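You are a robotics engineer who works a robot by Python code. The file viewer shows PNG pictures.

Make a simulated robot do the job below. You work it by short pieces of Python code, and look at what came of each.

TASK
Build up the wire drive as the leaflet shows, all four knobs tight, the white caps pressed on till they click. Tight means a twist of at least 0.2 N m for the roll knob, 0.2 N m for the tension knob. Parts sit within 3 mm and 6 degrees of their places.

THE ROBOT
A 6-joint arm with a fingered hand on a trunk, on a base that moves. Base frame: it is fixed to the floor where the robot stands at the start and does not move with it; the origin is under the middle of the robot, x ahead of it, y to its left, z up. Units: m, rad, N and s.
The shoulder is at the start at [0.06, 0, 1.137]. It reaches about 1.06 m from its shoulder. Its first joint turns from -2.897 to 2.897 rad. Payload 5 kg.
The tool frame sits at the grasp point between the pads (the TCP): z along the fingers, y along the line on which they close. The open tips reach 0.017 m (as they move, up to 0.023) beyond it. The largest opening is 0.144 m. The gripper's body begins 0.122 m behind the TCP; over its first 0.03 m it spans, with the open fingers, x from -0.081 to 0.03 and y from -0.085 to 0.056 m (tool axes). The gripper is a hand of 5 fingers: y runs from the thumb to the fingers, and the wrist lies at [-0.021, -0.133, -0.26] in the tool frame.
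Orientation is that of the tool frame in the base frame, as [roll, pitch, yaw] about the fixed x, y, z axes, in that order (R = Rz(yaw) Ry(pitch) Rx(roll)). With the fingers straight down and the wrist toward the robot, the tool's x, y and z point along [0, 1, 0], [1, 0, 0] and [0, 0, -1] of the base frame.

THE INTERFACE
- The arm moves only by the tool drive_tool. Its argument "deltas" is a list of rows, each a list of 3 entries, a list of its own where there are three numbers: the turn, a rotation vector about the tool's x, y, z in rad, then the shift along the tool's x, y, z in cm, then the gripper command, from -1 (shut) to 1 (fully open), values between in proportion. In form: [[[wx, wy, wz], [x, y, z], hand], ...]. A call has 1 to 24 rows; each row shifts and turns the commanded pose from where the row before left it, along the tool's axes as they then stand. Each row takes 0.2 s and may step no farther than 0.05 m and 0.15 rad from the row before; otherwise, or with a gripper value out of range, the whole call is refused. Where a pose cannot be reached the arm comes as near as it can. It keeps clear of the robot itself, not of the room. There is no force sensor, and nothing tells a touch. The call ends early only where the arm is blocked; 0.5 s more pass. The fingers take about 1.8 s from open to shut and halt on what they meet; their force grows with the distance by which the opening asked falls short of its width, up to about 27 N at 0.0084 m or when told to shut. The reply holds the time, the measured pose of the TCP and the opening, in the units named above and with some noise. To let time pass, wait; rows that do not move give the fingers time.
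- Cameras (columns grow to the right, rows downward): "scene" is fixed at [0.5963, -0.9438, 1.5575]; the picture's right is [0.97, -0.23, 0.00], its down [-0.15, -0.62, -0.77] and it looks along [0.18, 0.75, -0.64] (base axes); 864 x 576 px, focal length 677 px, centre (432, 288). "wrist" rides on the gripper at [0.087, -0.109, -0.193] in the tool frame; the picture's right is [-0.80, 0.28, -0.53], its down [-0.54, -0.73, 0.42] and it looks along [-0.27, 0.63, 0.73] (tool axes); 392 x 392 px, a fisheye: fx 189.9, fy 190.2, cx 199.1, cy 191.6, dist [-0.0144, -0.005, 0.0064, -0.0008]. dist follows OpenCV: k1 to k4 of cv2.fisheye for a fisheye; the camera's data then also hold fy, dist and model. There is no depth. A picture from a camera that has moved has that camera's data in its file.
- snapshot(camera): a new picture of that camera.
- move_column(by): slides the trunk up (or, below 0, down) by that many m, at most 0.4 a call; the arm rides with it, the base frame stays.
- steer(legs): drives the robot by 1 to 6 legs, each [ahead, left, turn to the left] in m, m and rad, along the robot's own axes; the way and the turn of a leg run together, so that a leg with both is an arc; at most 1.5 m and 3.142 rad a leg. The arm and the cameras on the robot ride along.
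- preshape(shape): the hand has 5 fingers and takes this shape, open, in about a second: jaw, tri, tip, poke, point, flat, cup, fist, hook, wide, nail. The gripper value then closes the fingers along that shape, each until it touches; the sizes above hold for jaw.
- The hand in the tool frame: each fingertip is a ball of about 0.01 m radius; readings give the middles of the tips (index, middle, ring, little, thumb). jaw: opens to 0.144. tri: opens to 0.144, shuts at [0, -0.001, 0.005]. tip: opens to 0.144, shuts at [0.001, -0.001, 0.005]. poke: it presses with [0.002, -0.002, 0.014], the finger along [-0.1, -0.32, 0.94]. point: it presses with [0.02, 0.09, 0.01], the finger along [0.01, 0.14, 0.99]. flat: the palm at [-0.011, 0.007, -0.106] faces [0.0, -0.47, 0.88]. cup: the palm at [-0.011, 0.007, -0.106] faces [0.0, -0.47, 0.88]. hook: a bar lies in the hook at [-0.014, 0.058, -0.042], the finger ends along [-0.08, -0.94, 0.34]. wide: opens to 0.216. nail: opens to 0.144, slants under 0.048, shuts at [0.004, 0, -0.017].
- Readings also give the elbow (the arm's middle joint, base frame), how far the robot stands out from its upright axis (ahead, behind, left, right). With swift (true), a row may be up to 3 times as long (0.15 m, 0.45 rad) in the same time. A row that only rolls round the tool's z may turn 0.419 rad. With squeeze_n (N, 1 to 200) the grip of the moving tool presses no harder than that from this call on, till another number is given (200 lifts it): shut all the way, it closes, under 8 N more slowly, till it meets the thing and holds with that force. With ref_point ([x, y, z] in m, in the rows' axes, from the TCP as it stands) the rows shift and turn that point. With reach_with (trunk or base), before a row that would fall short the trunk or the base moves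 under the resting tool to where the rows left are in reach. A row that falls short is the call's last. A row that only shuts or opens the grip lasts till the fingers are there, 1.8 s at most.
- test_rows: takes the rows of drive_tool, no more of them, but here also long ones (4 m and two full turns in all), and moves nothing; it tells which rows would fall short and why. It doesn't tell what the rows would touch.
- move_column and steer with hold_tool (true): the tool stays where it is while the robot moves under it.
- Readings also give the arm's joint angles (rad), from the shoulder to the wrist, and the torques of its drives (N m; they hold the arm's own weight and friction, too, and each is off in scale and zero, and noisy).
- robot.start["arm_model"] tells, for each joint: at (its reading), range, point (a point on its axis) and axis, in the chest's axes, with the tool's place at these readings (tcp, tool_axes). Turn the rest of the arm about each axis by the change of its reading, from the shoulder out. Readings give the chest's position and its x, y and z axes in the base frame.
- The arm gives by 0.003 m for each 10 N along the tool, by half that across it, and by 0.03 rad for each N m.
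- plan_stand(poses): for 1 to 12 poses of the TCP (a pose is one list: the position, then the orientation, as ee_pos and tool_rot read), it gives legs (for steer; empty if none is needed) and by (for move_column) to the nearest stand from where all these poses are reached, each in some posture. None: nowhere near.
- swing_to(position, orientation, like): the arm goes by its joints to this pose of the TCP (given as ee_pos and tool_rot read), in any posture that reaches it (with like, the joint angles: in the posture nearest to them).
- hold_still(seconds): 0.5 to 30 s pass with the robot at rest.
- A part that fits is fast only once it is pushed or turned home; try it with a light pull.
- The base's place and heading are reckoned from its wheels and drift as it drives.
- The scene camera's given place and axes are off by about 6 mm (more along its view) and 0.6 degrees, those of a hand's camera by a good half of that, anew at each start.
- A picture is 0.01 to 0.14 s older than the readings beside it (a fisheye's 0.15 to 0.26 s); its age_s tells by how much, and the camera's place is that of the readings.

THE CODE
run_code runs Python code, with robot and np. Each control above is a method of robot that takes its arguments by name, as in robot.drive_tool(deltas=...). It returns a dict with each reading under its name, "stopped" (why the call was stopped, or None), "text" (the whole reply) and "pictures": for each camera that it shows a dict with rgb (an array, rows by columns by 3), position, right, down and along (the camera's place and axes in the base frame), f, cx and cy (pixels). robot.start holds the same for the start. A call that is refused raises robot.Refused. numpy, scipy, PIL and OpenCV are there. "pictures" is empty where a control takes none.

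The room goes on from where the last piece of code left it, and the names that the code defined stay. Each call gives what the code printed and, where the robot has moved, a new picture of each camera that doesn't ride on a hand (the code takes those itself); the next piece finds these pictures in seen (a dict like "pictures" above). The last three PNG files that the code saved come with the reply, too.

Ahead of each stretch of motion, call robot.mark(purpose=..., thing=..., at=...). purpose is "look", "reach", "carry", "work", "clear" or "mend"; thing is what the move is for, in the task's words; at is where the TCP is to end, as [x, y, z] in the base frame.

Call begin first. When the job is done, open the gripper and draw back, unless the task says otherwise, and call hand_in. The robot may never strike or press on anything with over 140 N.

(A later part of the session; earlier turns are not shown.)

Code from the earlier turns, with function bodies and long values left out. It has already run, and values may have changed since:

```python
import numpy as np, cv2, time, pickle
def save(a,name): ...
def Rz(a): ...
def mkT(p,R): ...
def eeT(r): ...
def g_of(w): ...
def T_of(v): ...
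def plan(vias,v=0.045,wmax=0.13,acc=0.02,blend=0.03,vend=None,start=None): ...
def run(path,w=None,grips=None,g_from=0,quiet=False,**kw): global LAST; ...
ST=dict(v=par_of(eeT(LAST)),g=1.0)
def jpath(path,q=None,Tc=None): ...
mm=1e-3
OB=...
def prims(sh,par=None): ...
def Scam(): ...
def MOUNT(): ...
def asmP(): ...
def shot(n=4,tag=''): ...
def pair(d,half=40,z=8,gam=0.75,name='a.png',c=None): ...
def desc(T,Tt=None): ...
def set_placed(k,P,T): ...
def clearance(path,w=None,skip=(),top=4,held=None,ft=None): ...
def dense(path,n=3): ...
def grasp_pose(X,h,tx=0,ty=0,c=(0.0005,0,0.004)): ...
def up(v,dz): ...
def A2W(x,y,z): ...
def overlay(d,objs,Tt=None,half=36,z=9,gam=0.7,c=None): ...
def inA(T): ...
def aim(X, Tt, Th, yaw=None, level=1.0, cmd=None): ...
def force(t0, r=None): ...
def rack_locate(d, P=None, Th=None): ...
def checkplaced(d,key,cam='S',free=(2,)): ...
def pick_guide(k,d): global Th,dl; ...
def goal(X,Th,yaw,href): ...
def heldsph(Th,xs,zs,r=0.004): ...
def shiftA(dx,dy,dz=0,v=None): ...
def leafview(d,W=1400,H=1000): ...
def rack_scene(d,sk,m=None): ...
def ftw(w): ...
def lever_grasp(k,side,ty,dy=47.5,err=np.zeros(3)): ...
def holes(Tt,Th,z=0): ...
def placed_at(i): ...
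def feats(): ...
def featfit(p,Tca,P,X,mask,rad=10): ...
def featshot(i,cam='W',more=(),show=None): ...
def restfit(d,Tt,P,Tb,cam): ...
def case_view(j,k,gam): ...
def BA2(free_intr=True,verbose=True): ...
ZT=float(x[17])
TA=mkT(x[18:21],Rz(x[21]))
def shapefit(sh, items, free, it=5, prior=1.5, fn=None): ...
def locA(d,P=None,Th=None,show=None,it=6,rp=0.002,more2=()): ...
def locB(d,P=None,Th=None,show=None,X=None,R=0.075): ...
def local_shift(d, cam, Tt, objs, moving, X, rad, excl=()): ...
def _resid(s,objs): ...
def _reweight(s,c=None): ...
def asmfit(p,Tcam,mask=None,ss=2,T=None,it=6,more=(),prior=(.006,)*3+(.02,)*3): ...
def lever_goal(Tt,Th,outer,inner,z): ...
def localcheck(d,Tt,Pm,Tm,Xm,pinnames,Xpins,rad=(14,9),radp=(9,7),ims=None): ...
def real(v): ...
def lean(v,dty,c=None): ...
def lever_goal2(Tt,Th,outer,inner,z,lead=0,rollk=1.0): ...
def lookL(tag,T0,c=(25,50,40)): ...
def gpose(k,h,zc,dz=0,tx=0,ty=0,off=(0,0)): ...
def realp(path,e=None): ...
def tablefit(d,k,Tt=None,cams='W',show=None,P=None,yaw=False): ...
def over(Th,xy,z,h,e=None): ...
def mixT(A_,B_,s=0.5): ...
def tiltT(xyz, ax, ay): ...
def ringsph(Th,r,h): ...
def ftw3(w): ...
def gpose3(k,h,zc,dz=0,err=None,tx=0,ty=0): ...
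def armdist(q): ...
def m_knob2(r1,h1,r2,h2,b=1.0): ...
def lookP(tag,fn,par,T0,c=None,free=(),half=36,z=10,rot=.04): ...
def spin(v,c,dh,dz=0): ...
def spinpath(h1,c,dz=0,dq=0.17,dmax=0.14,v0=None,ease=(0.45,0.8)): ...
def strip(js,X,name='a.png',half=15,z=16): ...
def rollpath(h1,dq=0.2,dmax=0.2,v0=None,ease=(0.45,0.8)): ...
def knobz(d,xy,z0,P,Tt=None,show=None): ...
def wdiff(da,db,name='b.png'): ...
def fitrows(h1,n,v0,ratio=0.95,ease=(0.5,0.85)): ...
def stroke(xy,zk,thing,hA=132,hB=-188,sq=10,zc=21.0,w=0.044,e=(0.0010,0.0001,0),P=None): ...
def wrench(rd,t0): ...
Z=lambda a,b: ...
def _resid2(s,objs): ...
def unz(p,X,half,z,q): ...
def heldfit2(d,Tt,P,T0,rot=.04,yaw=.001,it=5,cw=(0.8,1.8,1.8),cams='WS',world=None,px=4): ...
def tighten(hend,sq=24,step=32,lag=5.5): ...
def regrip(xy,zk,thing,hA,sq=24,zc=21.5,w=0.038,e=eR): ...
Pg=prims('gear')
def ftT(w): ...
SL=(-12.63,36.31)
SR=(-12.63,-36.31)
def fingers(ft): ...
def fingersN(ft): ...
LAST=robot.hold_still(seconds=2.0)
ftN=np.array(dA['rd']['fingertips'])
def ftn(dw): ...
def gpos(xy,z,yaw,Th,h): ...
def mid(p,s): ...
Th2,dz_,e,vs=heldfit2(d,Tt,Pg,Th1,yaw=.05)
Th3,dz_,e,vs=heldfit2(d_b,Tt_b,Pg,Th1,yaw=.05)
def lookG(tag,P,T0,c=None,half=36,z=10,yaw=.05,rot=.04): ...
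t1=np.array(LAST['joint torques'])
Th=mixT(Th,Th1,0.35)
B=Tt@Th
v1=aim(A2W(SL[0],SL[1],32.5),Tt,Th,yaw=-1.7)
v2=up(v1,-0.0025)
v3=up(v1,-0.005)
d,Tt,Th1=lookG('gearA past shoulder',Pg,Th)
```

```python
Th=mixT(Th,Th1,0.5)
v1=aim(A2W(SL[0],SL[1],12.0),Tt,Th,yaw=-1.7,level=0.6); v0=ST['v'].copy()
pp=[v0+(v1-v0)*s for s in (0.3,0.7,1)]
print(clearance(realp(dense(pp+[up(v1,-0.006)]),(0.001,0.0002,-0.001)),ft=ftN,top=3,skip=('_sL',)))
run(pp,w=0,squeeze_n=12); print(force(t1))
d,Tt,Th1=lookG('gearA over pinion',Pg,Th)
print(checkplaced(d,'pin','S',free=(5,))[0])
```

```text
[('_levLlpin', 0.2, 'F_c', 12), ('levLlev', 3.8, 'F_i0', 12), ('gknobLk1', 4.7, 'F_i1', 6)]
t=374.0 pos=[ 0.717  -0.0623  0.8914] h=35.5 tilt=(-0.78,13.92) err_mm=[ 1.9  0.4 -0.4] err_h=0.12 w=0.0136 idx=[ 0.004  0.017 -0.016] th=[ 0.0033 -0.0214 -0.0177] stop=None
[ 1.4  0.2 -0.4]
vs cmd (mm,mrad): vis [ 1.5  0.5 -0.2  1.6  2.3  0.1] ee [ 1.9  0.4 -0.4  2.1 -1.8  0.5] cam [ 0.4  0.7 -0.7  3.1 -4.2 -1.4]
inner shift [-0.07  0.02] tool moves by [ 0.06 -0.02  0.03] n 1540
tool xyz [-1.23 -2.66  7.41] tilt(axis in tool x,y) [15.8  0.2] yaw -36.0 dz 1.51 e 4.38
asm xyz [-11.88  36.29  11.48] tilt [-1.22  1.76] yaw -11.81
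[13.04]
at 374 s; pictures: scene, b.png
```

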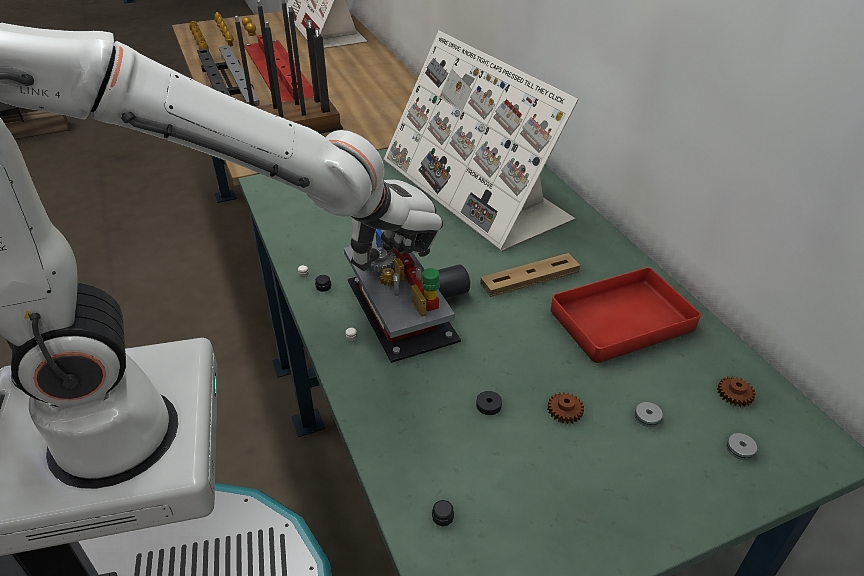

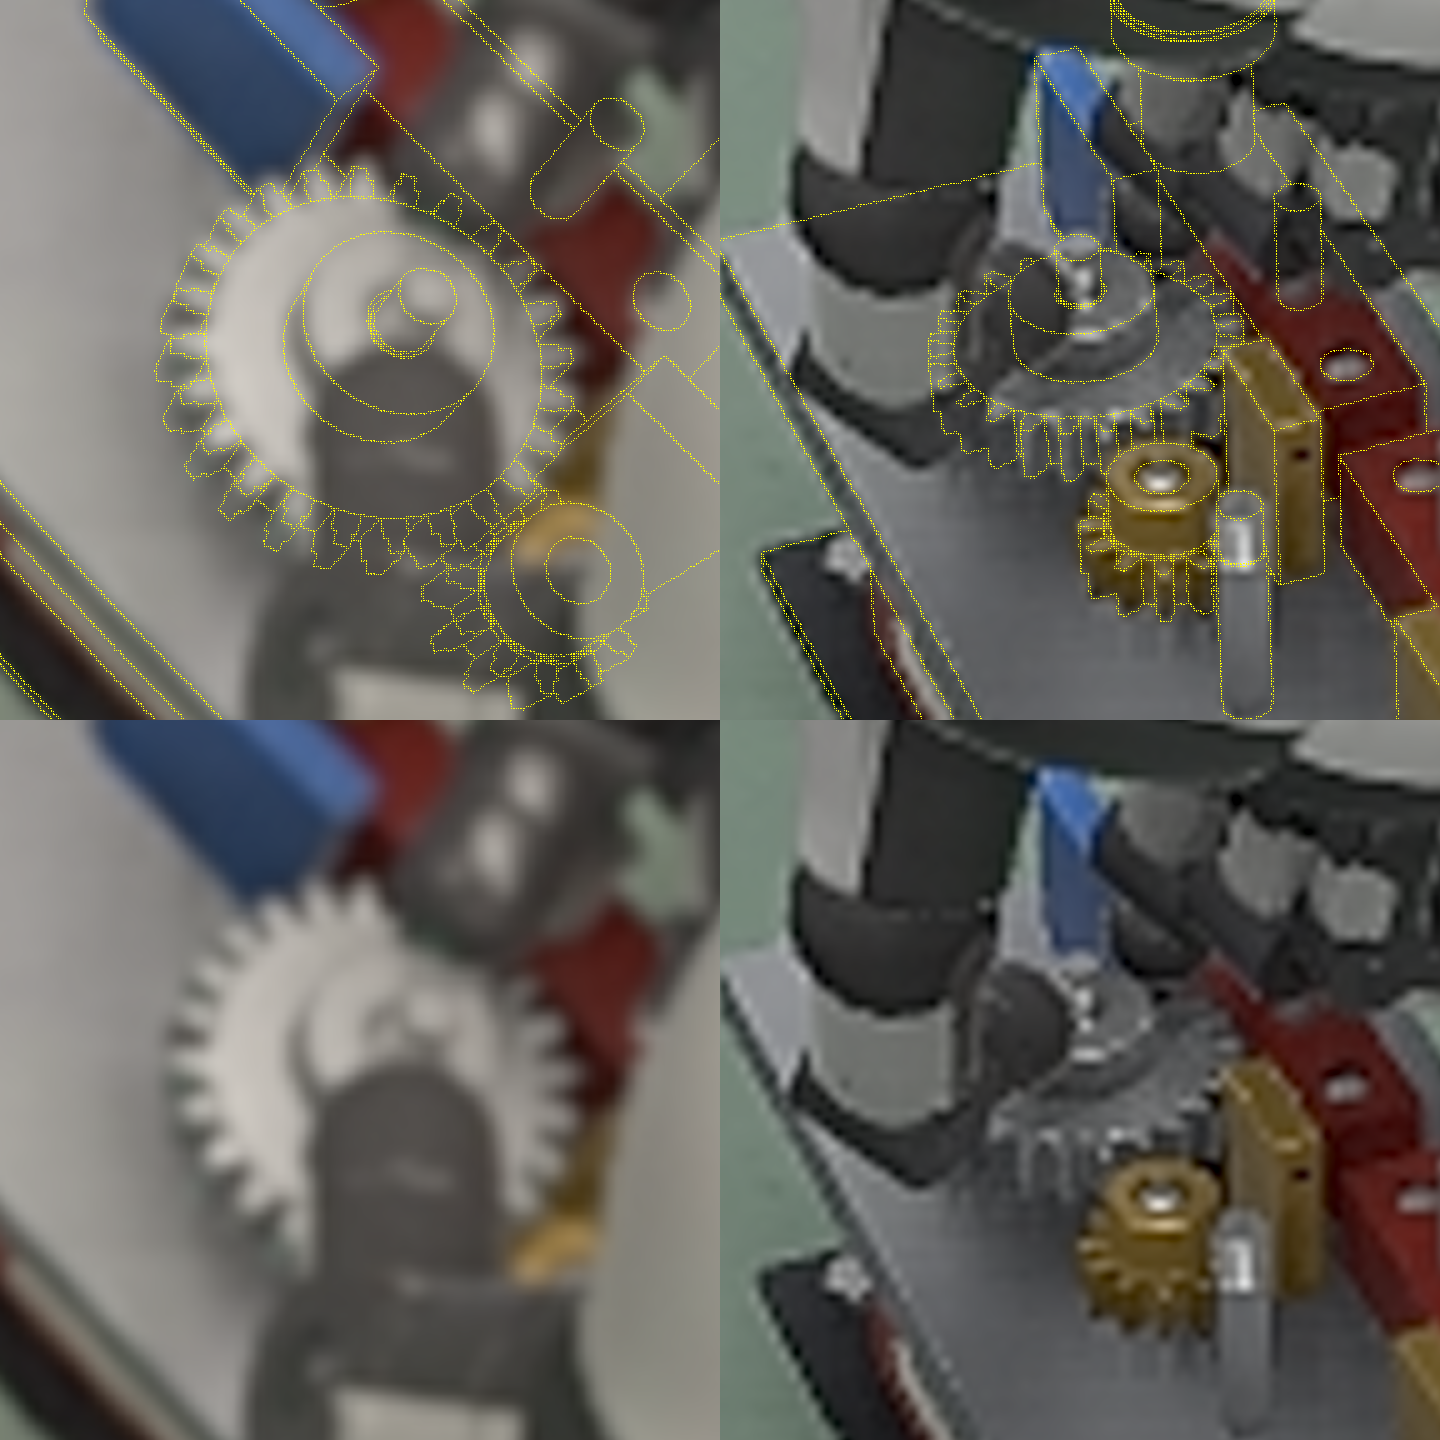

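```python
t2=np.array(LAST['joint torques']); Th=mixT(Th,Th1,0.4)
run([up(ST['v'],-0.003),up(ST['v'],-0.0055)],w=0,squeeze_n=12); print(force(t2))
d,Tt,Th1=lookG('gearA meshed',Pg,Th)
```

```text
t=374.6 pos=[ 0.7168 -0.0626  0.8876] h=35.5 tilt=(-0.89,13.81) err_mm=[1.7 0.1 1.3] err_h=0.18 w=0.0141 idx=[ 0.0039  0.0164 -0.0166] th=[ 0.0033 -0.0214 -0.0177] stop=None
[-0.7 -0.   0.8]
vs cmd (mm,mrad): vis [1.9 0.4 1.  2.6 2.8 0.3] ee [ 1.7  0.1  1.3  3.1 -3.8 -1.5] cam [ 1.4  0.3  1.3  4.3 -5.2 -2.7]
inner shift [-0.05 -0.02] tool moves by [ 0.03 -0.05  0.01] n 1621
tool xyz [-0.75 -2.28  7.53] tilt(axis in tool x,y) [13.9 -1.1] yaw -36.2 dz 0.44 e 4.31
asm xyz [-11.45  36.71   7.14] tilt [-1.45 -0.59] yaw -11.92
at 375 s; pictures: scene, b.png
```

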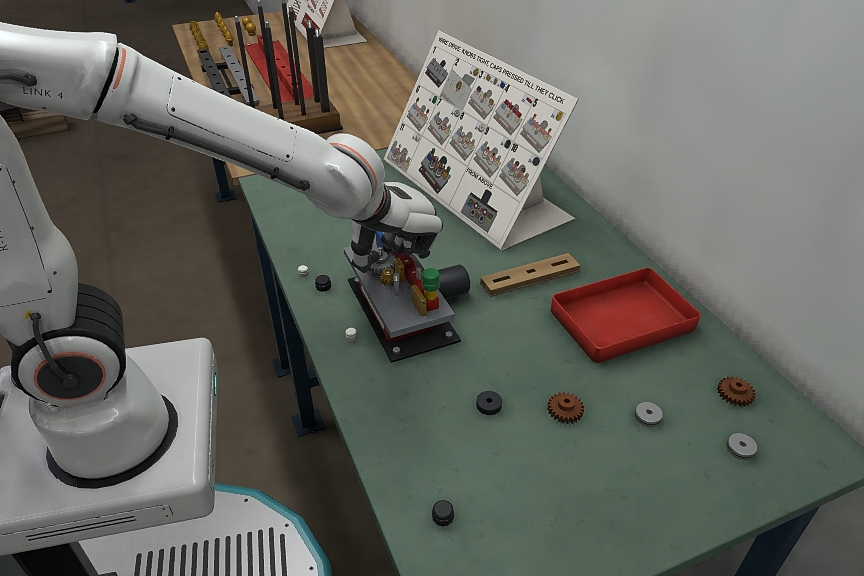

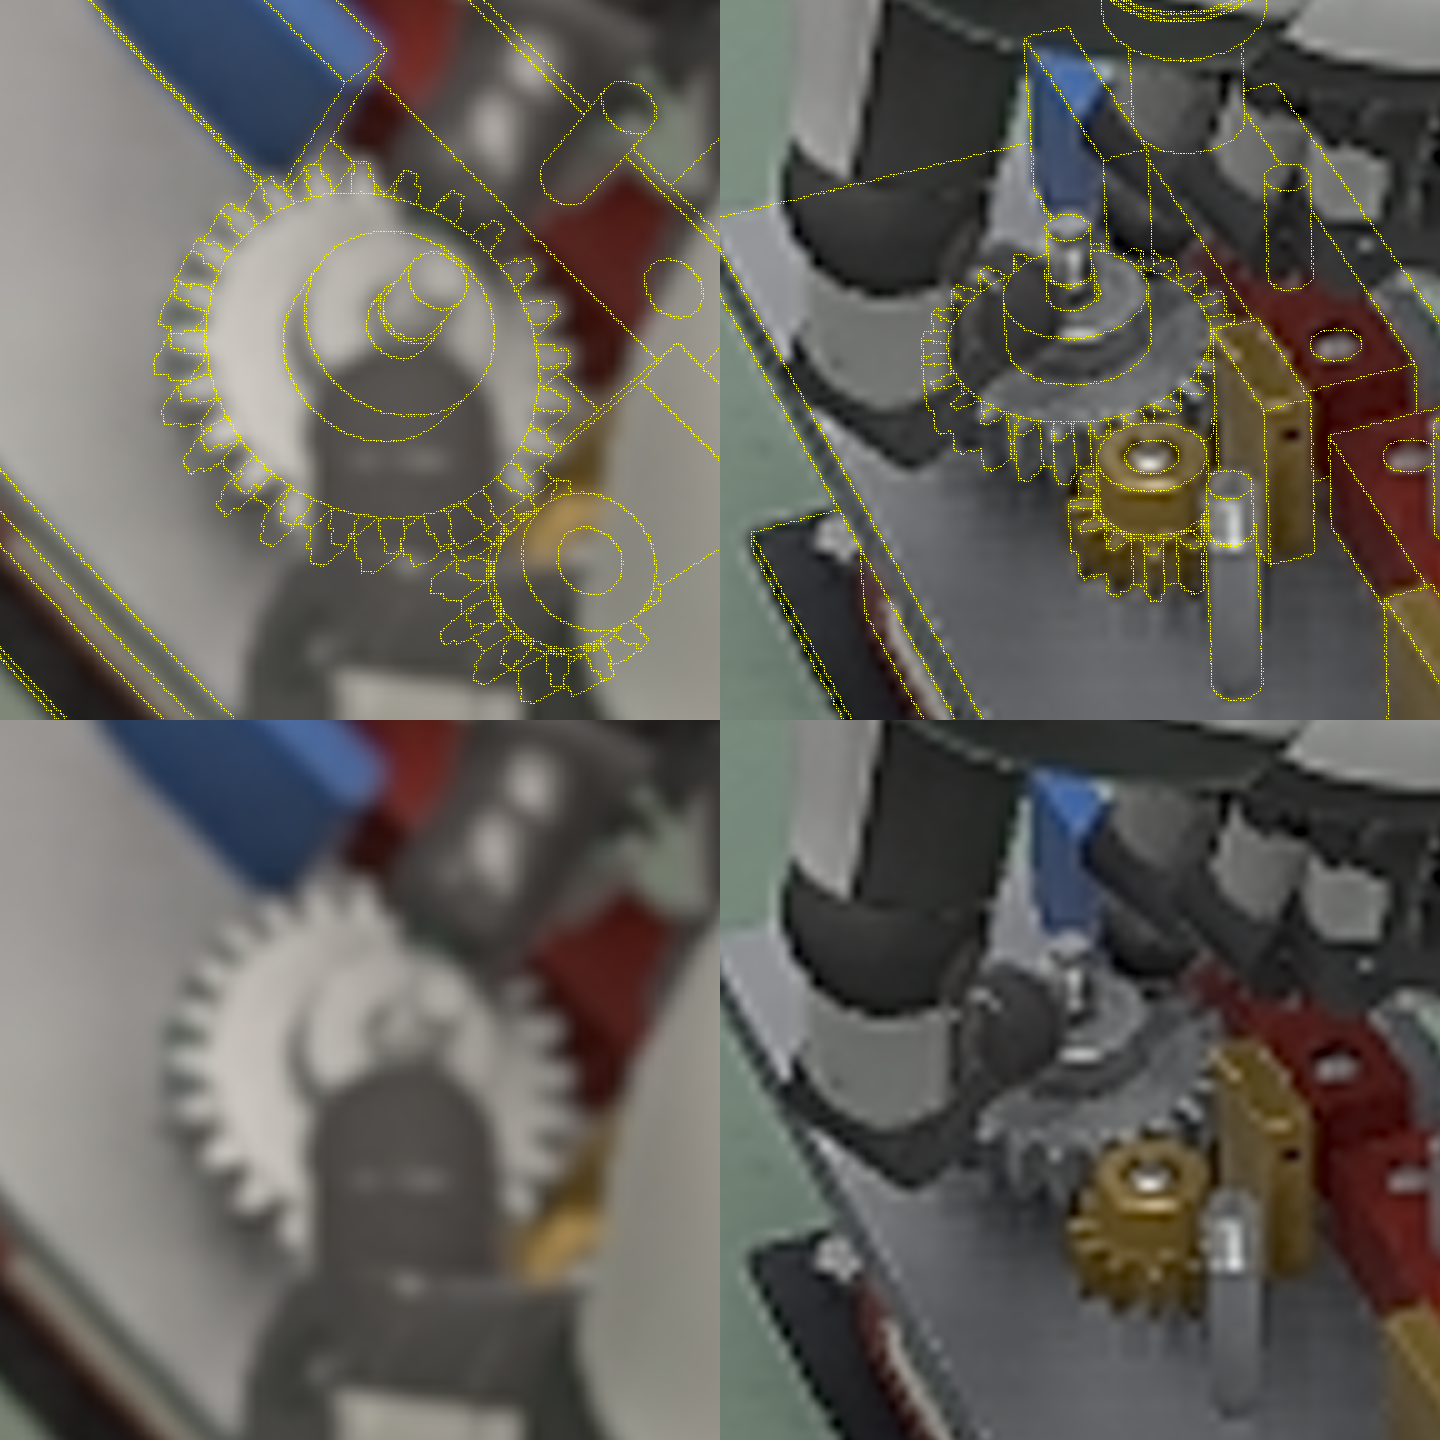

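```python
print(clearance(realp([ST['v']],(0.0015,0.0003,0.001)),ft=ftn(0.016),top=3,skip=('_sL',)))
robot.mark(purpose='clear',thing='grey gear',at=up(ST['v'],0.05)[:3].tolist())
run([ST['v'].copy(),up(ST['v'],0.001)],w=0.027,squeeze_n=12)
d=shot(4,'gearA released'); Tt=locB(d)
T0=np.linalg.inv(Tt)@TA@mkT([SL[0]*mm,SL[1]*mm,0.002],Rz(np.radians(3.2)))
Tg,dz_,e,vs=heldfit2(d,Tt,Pg,T0,yaw=.05,rot=.01); print(inA(Tt@Tg),dz_,e)
c=A2W(SL[0],SL[1],10); o=overlay(d,[(Pg,Tt@Tg),(asmP(),TA)],Tt,half=36,z=10,c=c); a,b,_,_=pair(d,half=36,z=10,c=c,name=None); save(np.vstack([np.hstack(o),np.hstack([a,b])]),'b.png')
```

```text
[('_levLlpin', 2.1, 'F_i0', 0), ('levLlev', 4.2, 'F_i0', 0), ('gknobLk1', 5.7, 'F_i1', 0)]
t=376.3 pos=[ 0.7162 -0.062   0.8893] h=35.5 tilt=(-0.89,13.81) err_mm=[1.1 0.7 2. ] err_h=0.18 w=0.0274 idx=[ 0.0044  0.0237 -0.0161] th=[ 0.0032 -0.0248 -0.0167] stop=None
vs cmd (mm,mrad): vis [ 1.5  0.6 -1.2  2.2  2.3 -1.2] ee [ 1.1  0.7  2.   3.1 -3.8 -1.5] cam [ 0.5 -1.   0.5  2.2 -4.3 -1.9]
inner shift [-0.05 -0.12] tool moves by [-0.01 -0.12 -0.03] n 2093
asm xyz [-12.19  36.39   0.69] tilt [-0.38 -0.52] yaw 3.52 -0.12062535771062985 3.871039867401123
at 376 s; pictures: scene, b.png
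```

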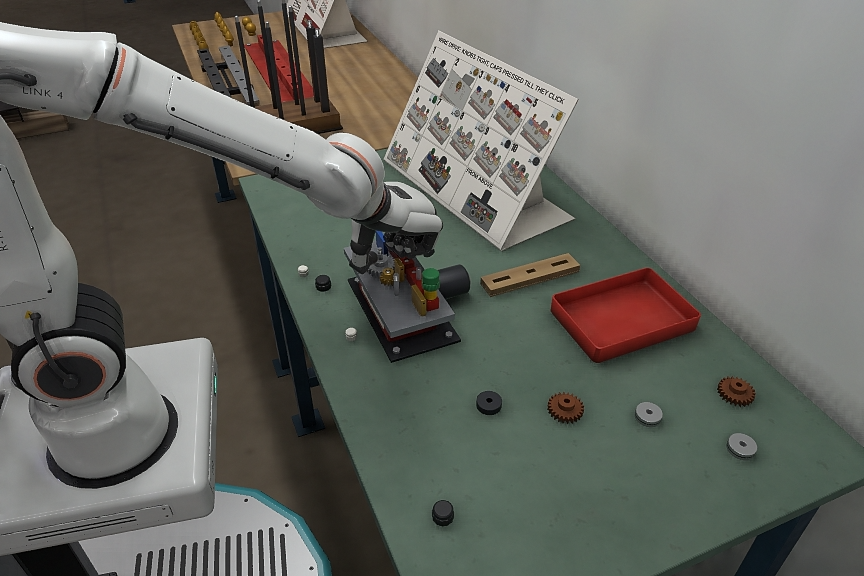

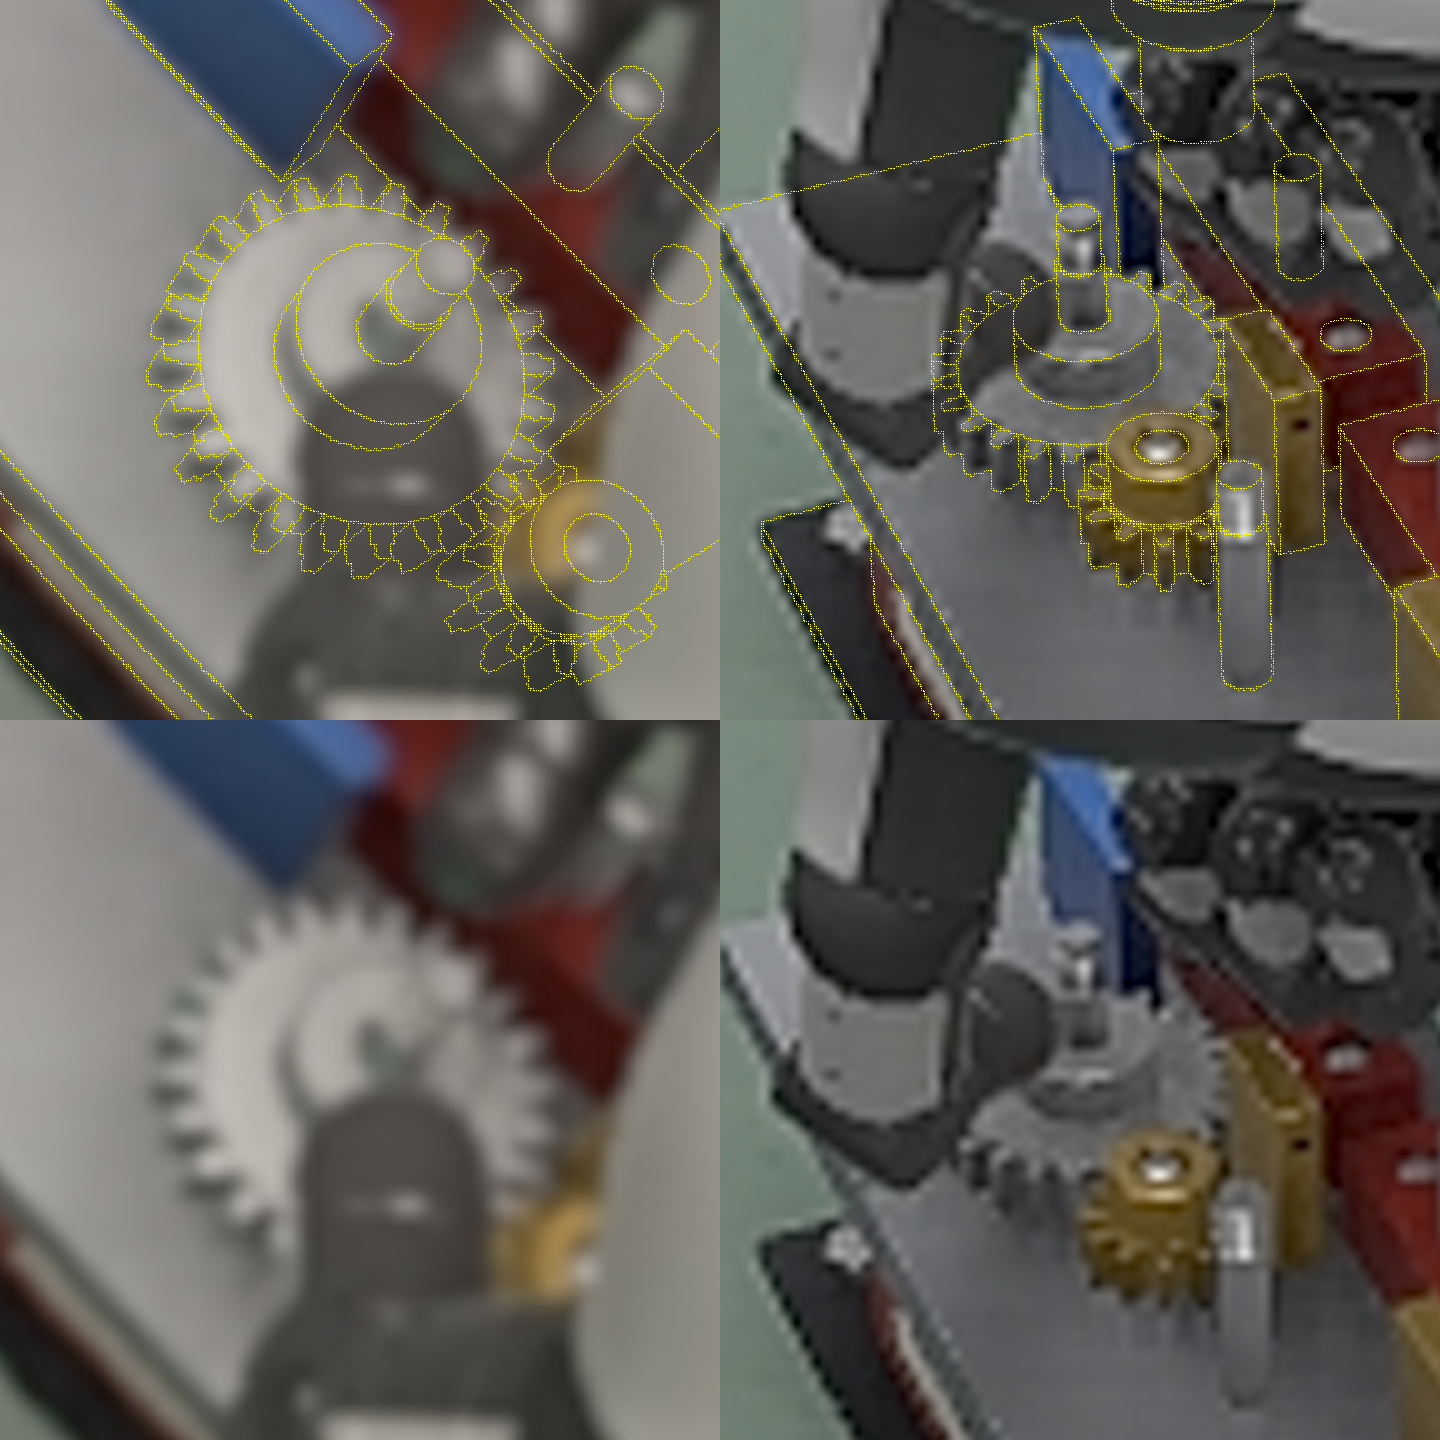

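```python
set_placed('gearL',Pg,mkT([SL[0]*mm,SL[1]*mm,0.0005],Rz(np.radians(3.4))))
print(checkplaced(d,'pin','S',free=(5,))[0])
def ThN(ax,zb=7.0,r=16.0):
    # part held by the nails at (3.3,-2.3,zb-r), leaning ax degrees toward tool x
    T=tiltT((0,0,0),ax,0); T[:3,3]=np.array([3.3,-2.3,zb-r])*mm-T[:3,2]*r*mm; return T
for ax in (0,-8,-15):
    T_=ThN(ax); row=[]
    for h in list(range(-110,-59,10))+list(range(-30,61,5))+[90,100,110]:
        v=gpos(SR,7,h,T_,h); c=clearance([v],ft=ftn(0.008),top=1,skip=('_sR','_tsR'))
        row.append('%d:%s %.0f %s'%(h,c[0][0],c[0][1],c[0][2]))
    print(ax,' | '.join(row))
```

```text
[14.7]
0 -110:smallg -9 F_t1 | -100:smallg -8 F_t2 | -90:smallg -6 F_t1 | -80:smallg 1 F_t1 | -70:wideg -2 F_i1 | -60:wideg -6 F_i1 | -30:gknobRk2 -15 F_c | -25:gknobRk2 -16 F_c | -20:gknobRk2 -16 F_c | -15:gknobRk2 -14 F_c | -10:gknobRk2 -11 F_c | -5:gknobRk2 -16 F_c | 0:gknobRk2 -16 F_c | 5:gknobRk2 -16 F_c | 10:gknobRk2 -15 F_c | 15:gknobRk2 -13 F_c | 20:gknobRk2 -10 F_c | 25:gknobRk2 -8 F_c | 30:gknobRk2 -6 F_c | 35:gknobRk2 -5 F_c | 40:gknobRk2 -4 F_c | 45:gknobRk3 -3 F_c | 50:smallg -4 F_i0 | 55:smallg -6 F_i0 | 60:smallg -8 F_i0 | 90:_tsL -4 F_i2 | 100:_tsL -7 F_i2 | 110:wideg -6 F_t1
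-8 -110:smallg -9 F_t1 | -100:smallg -8 F_t2 | -90:smallg -8 F_t1 | -80:smallg -1 F_t1 | -70:wideg -4 F_i1 | -60:gknobRk3 -10 F_i2 | -30:gknobRk2 -16 F_c | -25:gknobRk2 -16 F_c | -20:gknobRk2 -14 F_c | -15:gknobRk2 -10 F_c | -10:gknobRk2 -11 F_c | -5:gknobRk2 -11 F_c | 0:gknobRk2 -11 F_c | 5:gknobRk2 -11 F_c | 10:gknobRk2 -11 F_c | 15:_levRlpin -7 F_i0 | 20:gknobRk2 -4 F_c | 25:gknobRk2 -2 F_c | 30:gknobRk2 1 F_c | 35:gknobRk2 2 F_c | 40:smallg 0 F_i0 | 45:smallg -3 F_i0 | 50:smallg -5 F_i0 | 55:smallg -7 F_i0 | 60:smallg -8 F_i0 | 90:_tsL -6 F_i2 | 100:_tsL -6 F_i2 | 110:wideg -5 F_t1
-15 -110:smallg -9 F_t1 | -100:smallg -9 F_t1 | -90:smallg -9 F_t1 | -80:smallg -3 F_t1 | -70:gknobRk2 -5 F_i2 | -60:gknobRk2 -12 F_i2 | -30:gknobRk2 -16 F_c | -25:gknobRk2 -14 F_c | -20:gknobRk2 -10 F_c | -15:gknobRk3 -8 F_c | -10:gknobRk3 -8 F_c | -5:gknobRk3 -8 F_c | 0:_levRlpin -8 F_i0 | 5:_levRlpin -12 F_i0 | 10:_levRlpin -9 F_i0 | 15:_levRlpin -6 F_i0 | 20:_levRlpin -3 F_i0 | 25:_levRlpin 0 F_i0 | 30:_levRlpin 4 F_i0 | 35:smallg 2 F_i0 | 40:smallg -1 F_i0 | 45:smallg -4 F_i0 | 50:smallg -6 F_i0 | 55:smallg -8 F_i0 | 60:smallg -8 F_i0 | 90:_tsL -8 F_i2 | 100:_tsL -4 F_i2 | 110:wideg -3 F_t1
at 376 s; pictures: none, as the robot has not moved
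```

```python
G=np.array([0.0033,-0.0023,-0.0095])
def npose(X,h,ty=0,tx=0): return grasp_pose(np.array(X),h,tx,ty,G)
print(np.round(np.degrees(gpos(SR,7,-2,ThN(-13)@mkT([0,0,0],Rz(np.radians(-35))),33)[3:]),1))
v0=ST['v'].copy()
vh=npose([0.6665,0.3035,ZT+0.048],29,-13)
def mid(p,s): 
    o=v0+(vh-v0)*s; o[:3]=p; return o
vias=[mid(v0[:3]+[-0.001,0,0.035],0),mid(v0[:3]+[-0.022,0.02,0.068],0.15),mid([0.668,0.12,0.945],0.55),mid([0.667,0.265,0.89],0.95),vh]
path=plan(vias,v=0.045)
print(len(path),jpath(path)[:,7].min()); cl=clearance(realp(dense(path),(0.0013,0.0005,0)),ft=ftn(0.016),top=5,skip=('_sL','_tsL')); print(cl)
```

```text
[ 33.  -0. -13.]
12 1.0
[('gknobLk2', 2.1, 'F_i1', 4), ('_levLlpin', 2.3, 'F_i0', 0), ('gknobLk3', 2.7, 'F_i1', 4), ('levLlev', 4.3, 'F_i0', 0), ('gknobLk1', 4.8, 'F_i1', 2)]
at 376 s; pictures: none, as the robot has not moved
```

```python
vias=[mid(v0[:3]+[-0.003,-0.001,0.02],0),mid(v0[:3]+[-0.012,-0.003,0.05],0.05),mid(v0[:3]+[-0.036,0.04,0.072],0.2),mid([0.668,0.14,0.945],0.6),mid([0.667,0.265,0.89],0.95),vh]
path=plan(vias,v=0.045)
cl=clearance(realp(dense(path),(0.0013,0.0005,0)),ft=ftn(0.016),top=4,skip=('_sL','_tsL')); print(len(path),cl)
if min(c[1] for c in cl)>2:
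    robot.mark(purpose='reach',thing='second grey gear',at=vh[:3].tolist())
    run(path,grips=[g_of(0.027)]*4+[g_of(0.034)]*(len(path)-4),squeeze_n=12)
    d=shot(4,'over gearB'); Te=mkT(eeT(d['rd'])[:3,3],T_of(d['cmd'])[:3,:3])
    o=tablefit(d,'gearB',Tt=Te,cams='WS',yaw=True)
    T0=np.linalg.inv(Te)@o['W']
    Tg,dz_,e,vs=heldfit2(d,Te,Pg,T0,yaw=.1,rot=.005,world=[],px=6); print(desc(Tg),dz_,e, np.round((Te@Tg)[:3,3]-[0,0,ZT],4))
    save(np.hstack(overlay(d,[(Pg,Te@Tg),(fingers(d['rd']['fingertips']),Te)],Te,half=45,z=8,c=(Te@Tg)[:3,3]+[0,0,0.03])),'a.png')
```

```text
13 [('_levLlpin', 2.3, 'F_i0', 0), ('gknobLk2', 3.7, 'F_i1', 4), ('levLlev', 4.3, 'F_i0', 0), ('gknobLk3', 4.4, 'F_i1', 4)]
t=379.3 pos=[0.672  0.3021 0.8427] h=29.1 tilt=(0.21,-13.01) err_mm=[ 0.9  2.2 -1.3] err_h=0.06 w=0.0315 idx=[ 0.0029  0.0263 -0.0153] th=[ 0.003  -0.0293 -0.017 ] stop=None
gearB W [0.6632 0.3073] moved [-3.9  7.3] e 3.5
gearB S [0.6673 0.2999] moved [ 0.3 -0.1] e 3.2
tool xyz [16.1  -4.05 36.27] tilt(axis in tool x,y) [-12.3  -0.3] yaw -20.3 -1.158118827318107 3.562870502471924 [ 0.6648  0.3067 -0.0008]
at 379 s; pictures: scene, a.png
```

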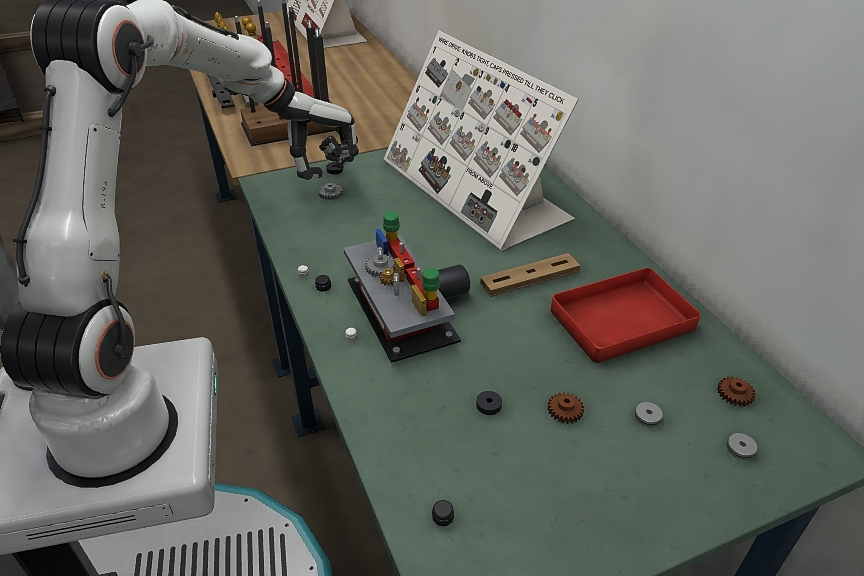

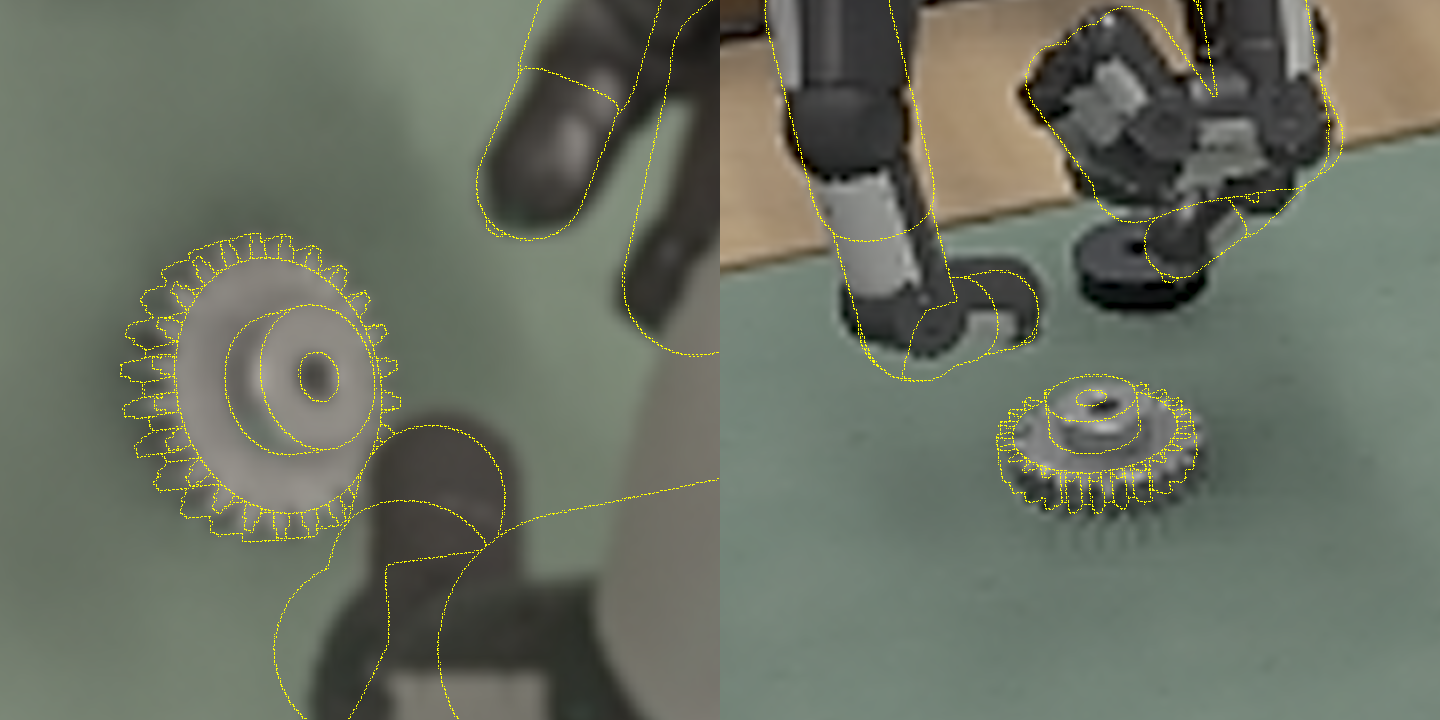

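```python
v0=ST['v'].copy(); Xg=np.array([0.6659,0.3061,ZT-0.0038])
vg=npose(Xg+[0,0,0.015]-np.array([0.0009,0.0012,-0.0003]),29,-13)
run([v0+(vg-v0)*s for s in (0.35,0.75,0.95,1)],w=0.033,squeeze_n=12); t1=np.array(LAST['joint torques'])
def twoT(d,k,show=True,half=36,z=10):
    # intersect the wrist ray and the scene ray for a part lying on the table
    Te=mkT(eeT(d['rd'])[:3,3],T_of(d['cmd'])[:3,:3]); o=tablefit(d,k,Tt=Te,cams='WS',yaw=OB[k][0]=='gear')
    cw=(Te@MOUNT())[:3,3]; cs=Scam()[:3,3]; up_=np.array([0,0,0.008]); pw=o['W'][:3,3]+up_; ps=o['S'][:3,3]+up_
    dw=(pw-cw)/(cw[2]-pw[2]); ds=(ps-cs)/(cs[2]-ps[2]); a=(dw-ds)[:2]; t=float(a@(ps-pw)[:2]/(a@a)); X=o['W'][:3,3]+dw*t
    Tb=o['W'].copy(); Tb[:3,3]=X; B=np.linalg.inv(Te)@Tb; print('X',np.round(X-[0,0,ZT],4),'miss %.1f'%(1000*np.linalg.norm((pw+dw*t-ps-ds*t)[:2])),desc(B))
    if show:
        c=X+[0,0,0.012]; ov=overlay(d,[(prims(OB[k][0]),Tb),(fingers(d['rd']['fingertips']),Te)],Te,half=half,z=z,c=c); a,b,_,_=pair(d,half=half,z=z,c=c,name=None); save(np.vstack([np.hstack(ov),np.hstack([a,b])]),'a.png')
    return Te,Tb,B
OB['gearB'][1:3]=[0.6650,0.3035]
d=shot(4,'around gearB'); Te,Tb,B=twoT(d,'gearB'); print('hub at nail height',np.round((B@np.array([0,0,0.015,1]))[:3]*1000,1),np.round(np.array(LAST['fingertips'])[[0,4]]*1000,1))
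```

```text
t=380.6 pos=[0.6703 0.3021 0.808 ] h=29.1 tilt=(-0.03,-12.95) err_mm=[0.7 0.8 0.5] err_h=0.12 w=0.0326 idx=[ 0.0029  0.0263 -0.0153] th=[ 0.0037 -0.0277 -0.0174] stop=None
gearB W [0.666  0.3051] moved [1.  1.6] e 3.4
gearB S [0.6672 0.2996] moved [ 2.2 -3.9] e 3.7
X [ 0.6684  0.3042 -0.0026] miss 0.9 tool xyz [ 4.06 -0.68  5.24] tilt(axis in tool x,y) [-12.9   0. ] yaw -20.1
hub at nail height [ 0.7 -0.7 -9.4] [[  2.9  26.3 -15.3]
 [  3.7 -27.7 -17.4]]
at 381 s; pictures: scene, a.png
```

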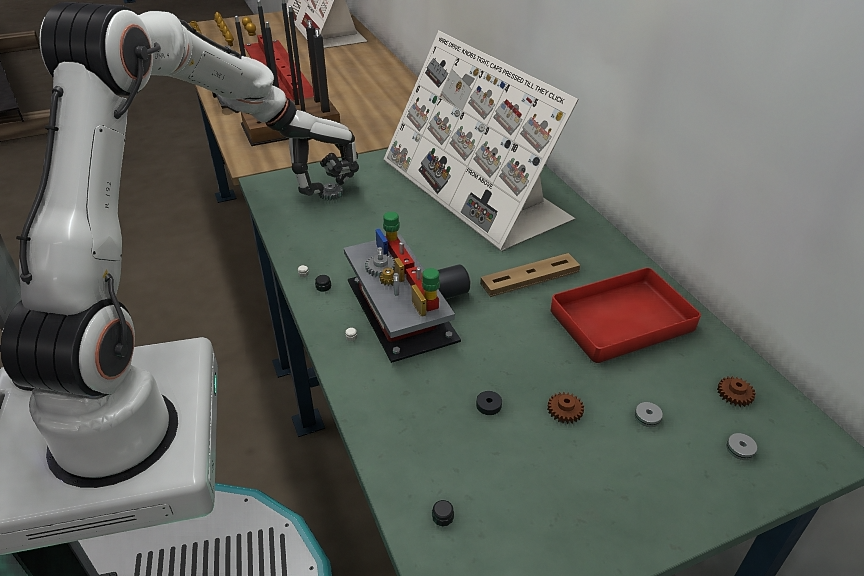

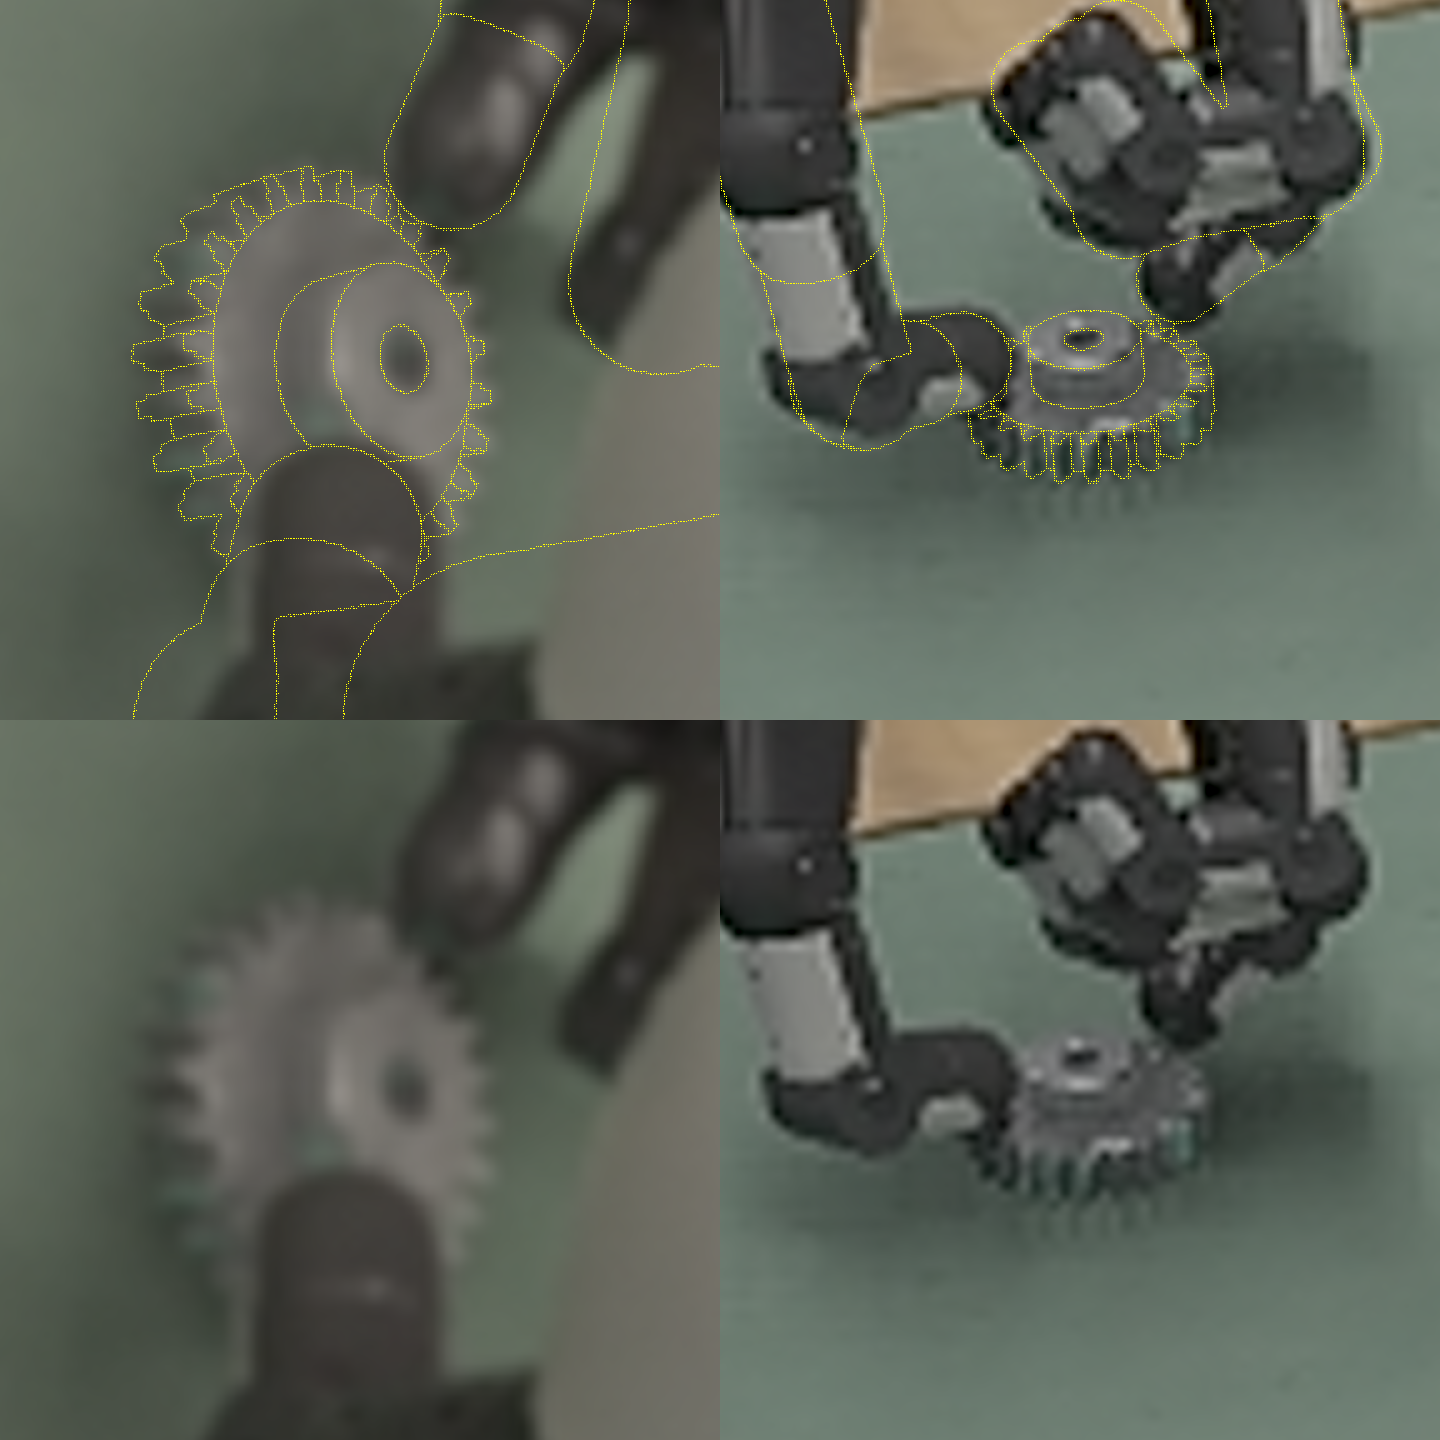

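```python
v0=ST['v'].copy(); h=v0[3]; ex=np.array([-np.sin(h),np.cos(h),0]); ey=np.array([np.cos(h),np.sin(h),0])
vg=v0.copy(); vg[:3]+=(-3.0*ex+0.6*ey+np.array([0,0,-0.7]))*mm
run([vg],w=0.031,squeeze_n=12,quiet=True)
run([vg],w=0,squeeze_n=12); print(np.round(np.array(LAST['fingertips'])[[0,4]]*1000,1))
LAST=robot.hold_still(seconds=1.0); print(LAST['width'],force(t1),np.round(np.array(LAST['fingertips'])[[0,4]]*1000,1),(LAST['ee_pos'][2]-ZT)*1000)
d=shot(4,'gearB gripped'); OB['gearB'][1:3]=[0.667,0.302]; Te,Tb,B=twoT(d,'gearB'); print('hub at nail height',np.round((B@np.array([0,0,0.015,1]))[:3]*1000,1))
```

```text
t=382.2 pos=[0.6726 0.3013 0.8073] h=29.1 tilt=(-0.15,-12.95) err_mm=[1.  2.3 0.5] err_h=0.06 w=0.0177 idx=[ 0.0049  0.0165 -0.0156] th=[ 0.0028 -0.0265 -0.018 ] stop=None
[[  4.9  16.5 -15.6]
 [  2.8 -26.5 -18. ]]
0.0154 [-0.4  0.4  2. ] [[  4.4  14.5 -15.7]
 [  3.2 -22.1 -18.3]] 2.667549178116846
gearB W [0.6627 0.3057] moved [-4.3  3.7] e 3.8
gearB S [0.6669 0.2997] moved [-0.1 -2.3] e 3.0
X [ 0.6657  0.3046 -0.0033] miss 1.6 tool xyz [ 7.44 -2.89  4.4 ] tilt(axis in tool x,y) [-12.9   0. ] yaw -20.8
hub at nail height [  4.1  -2.9 -10.2]
at 383 s; pictures: scene, a.png
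```

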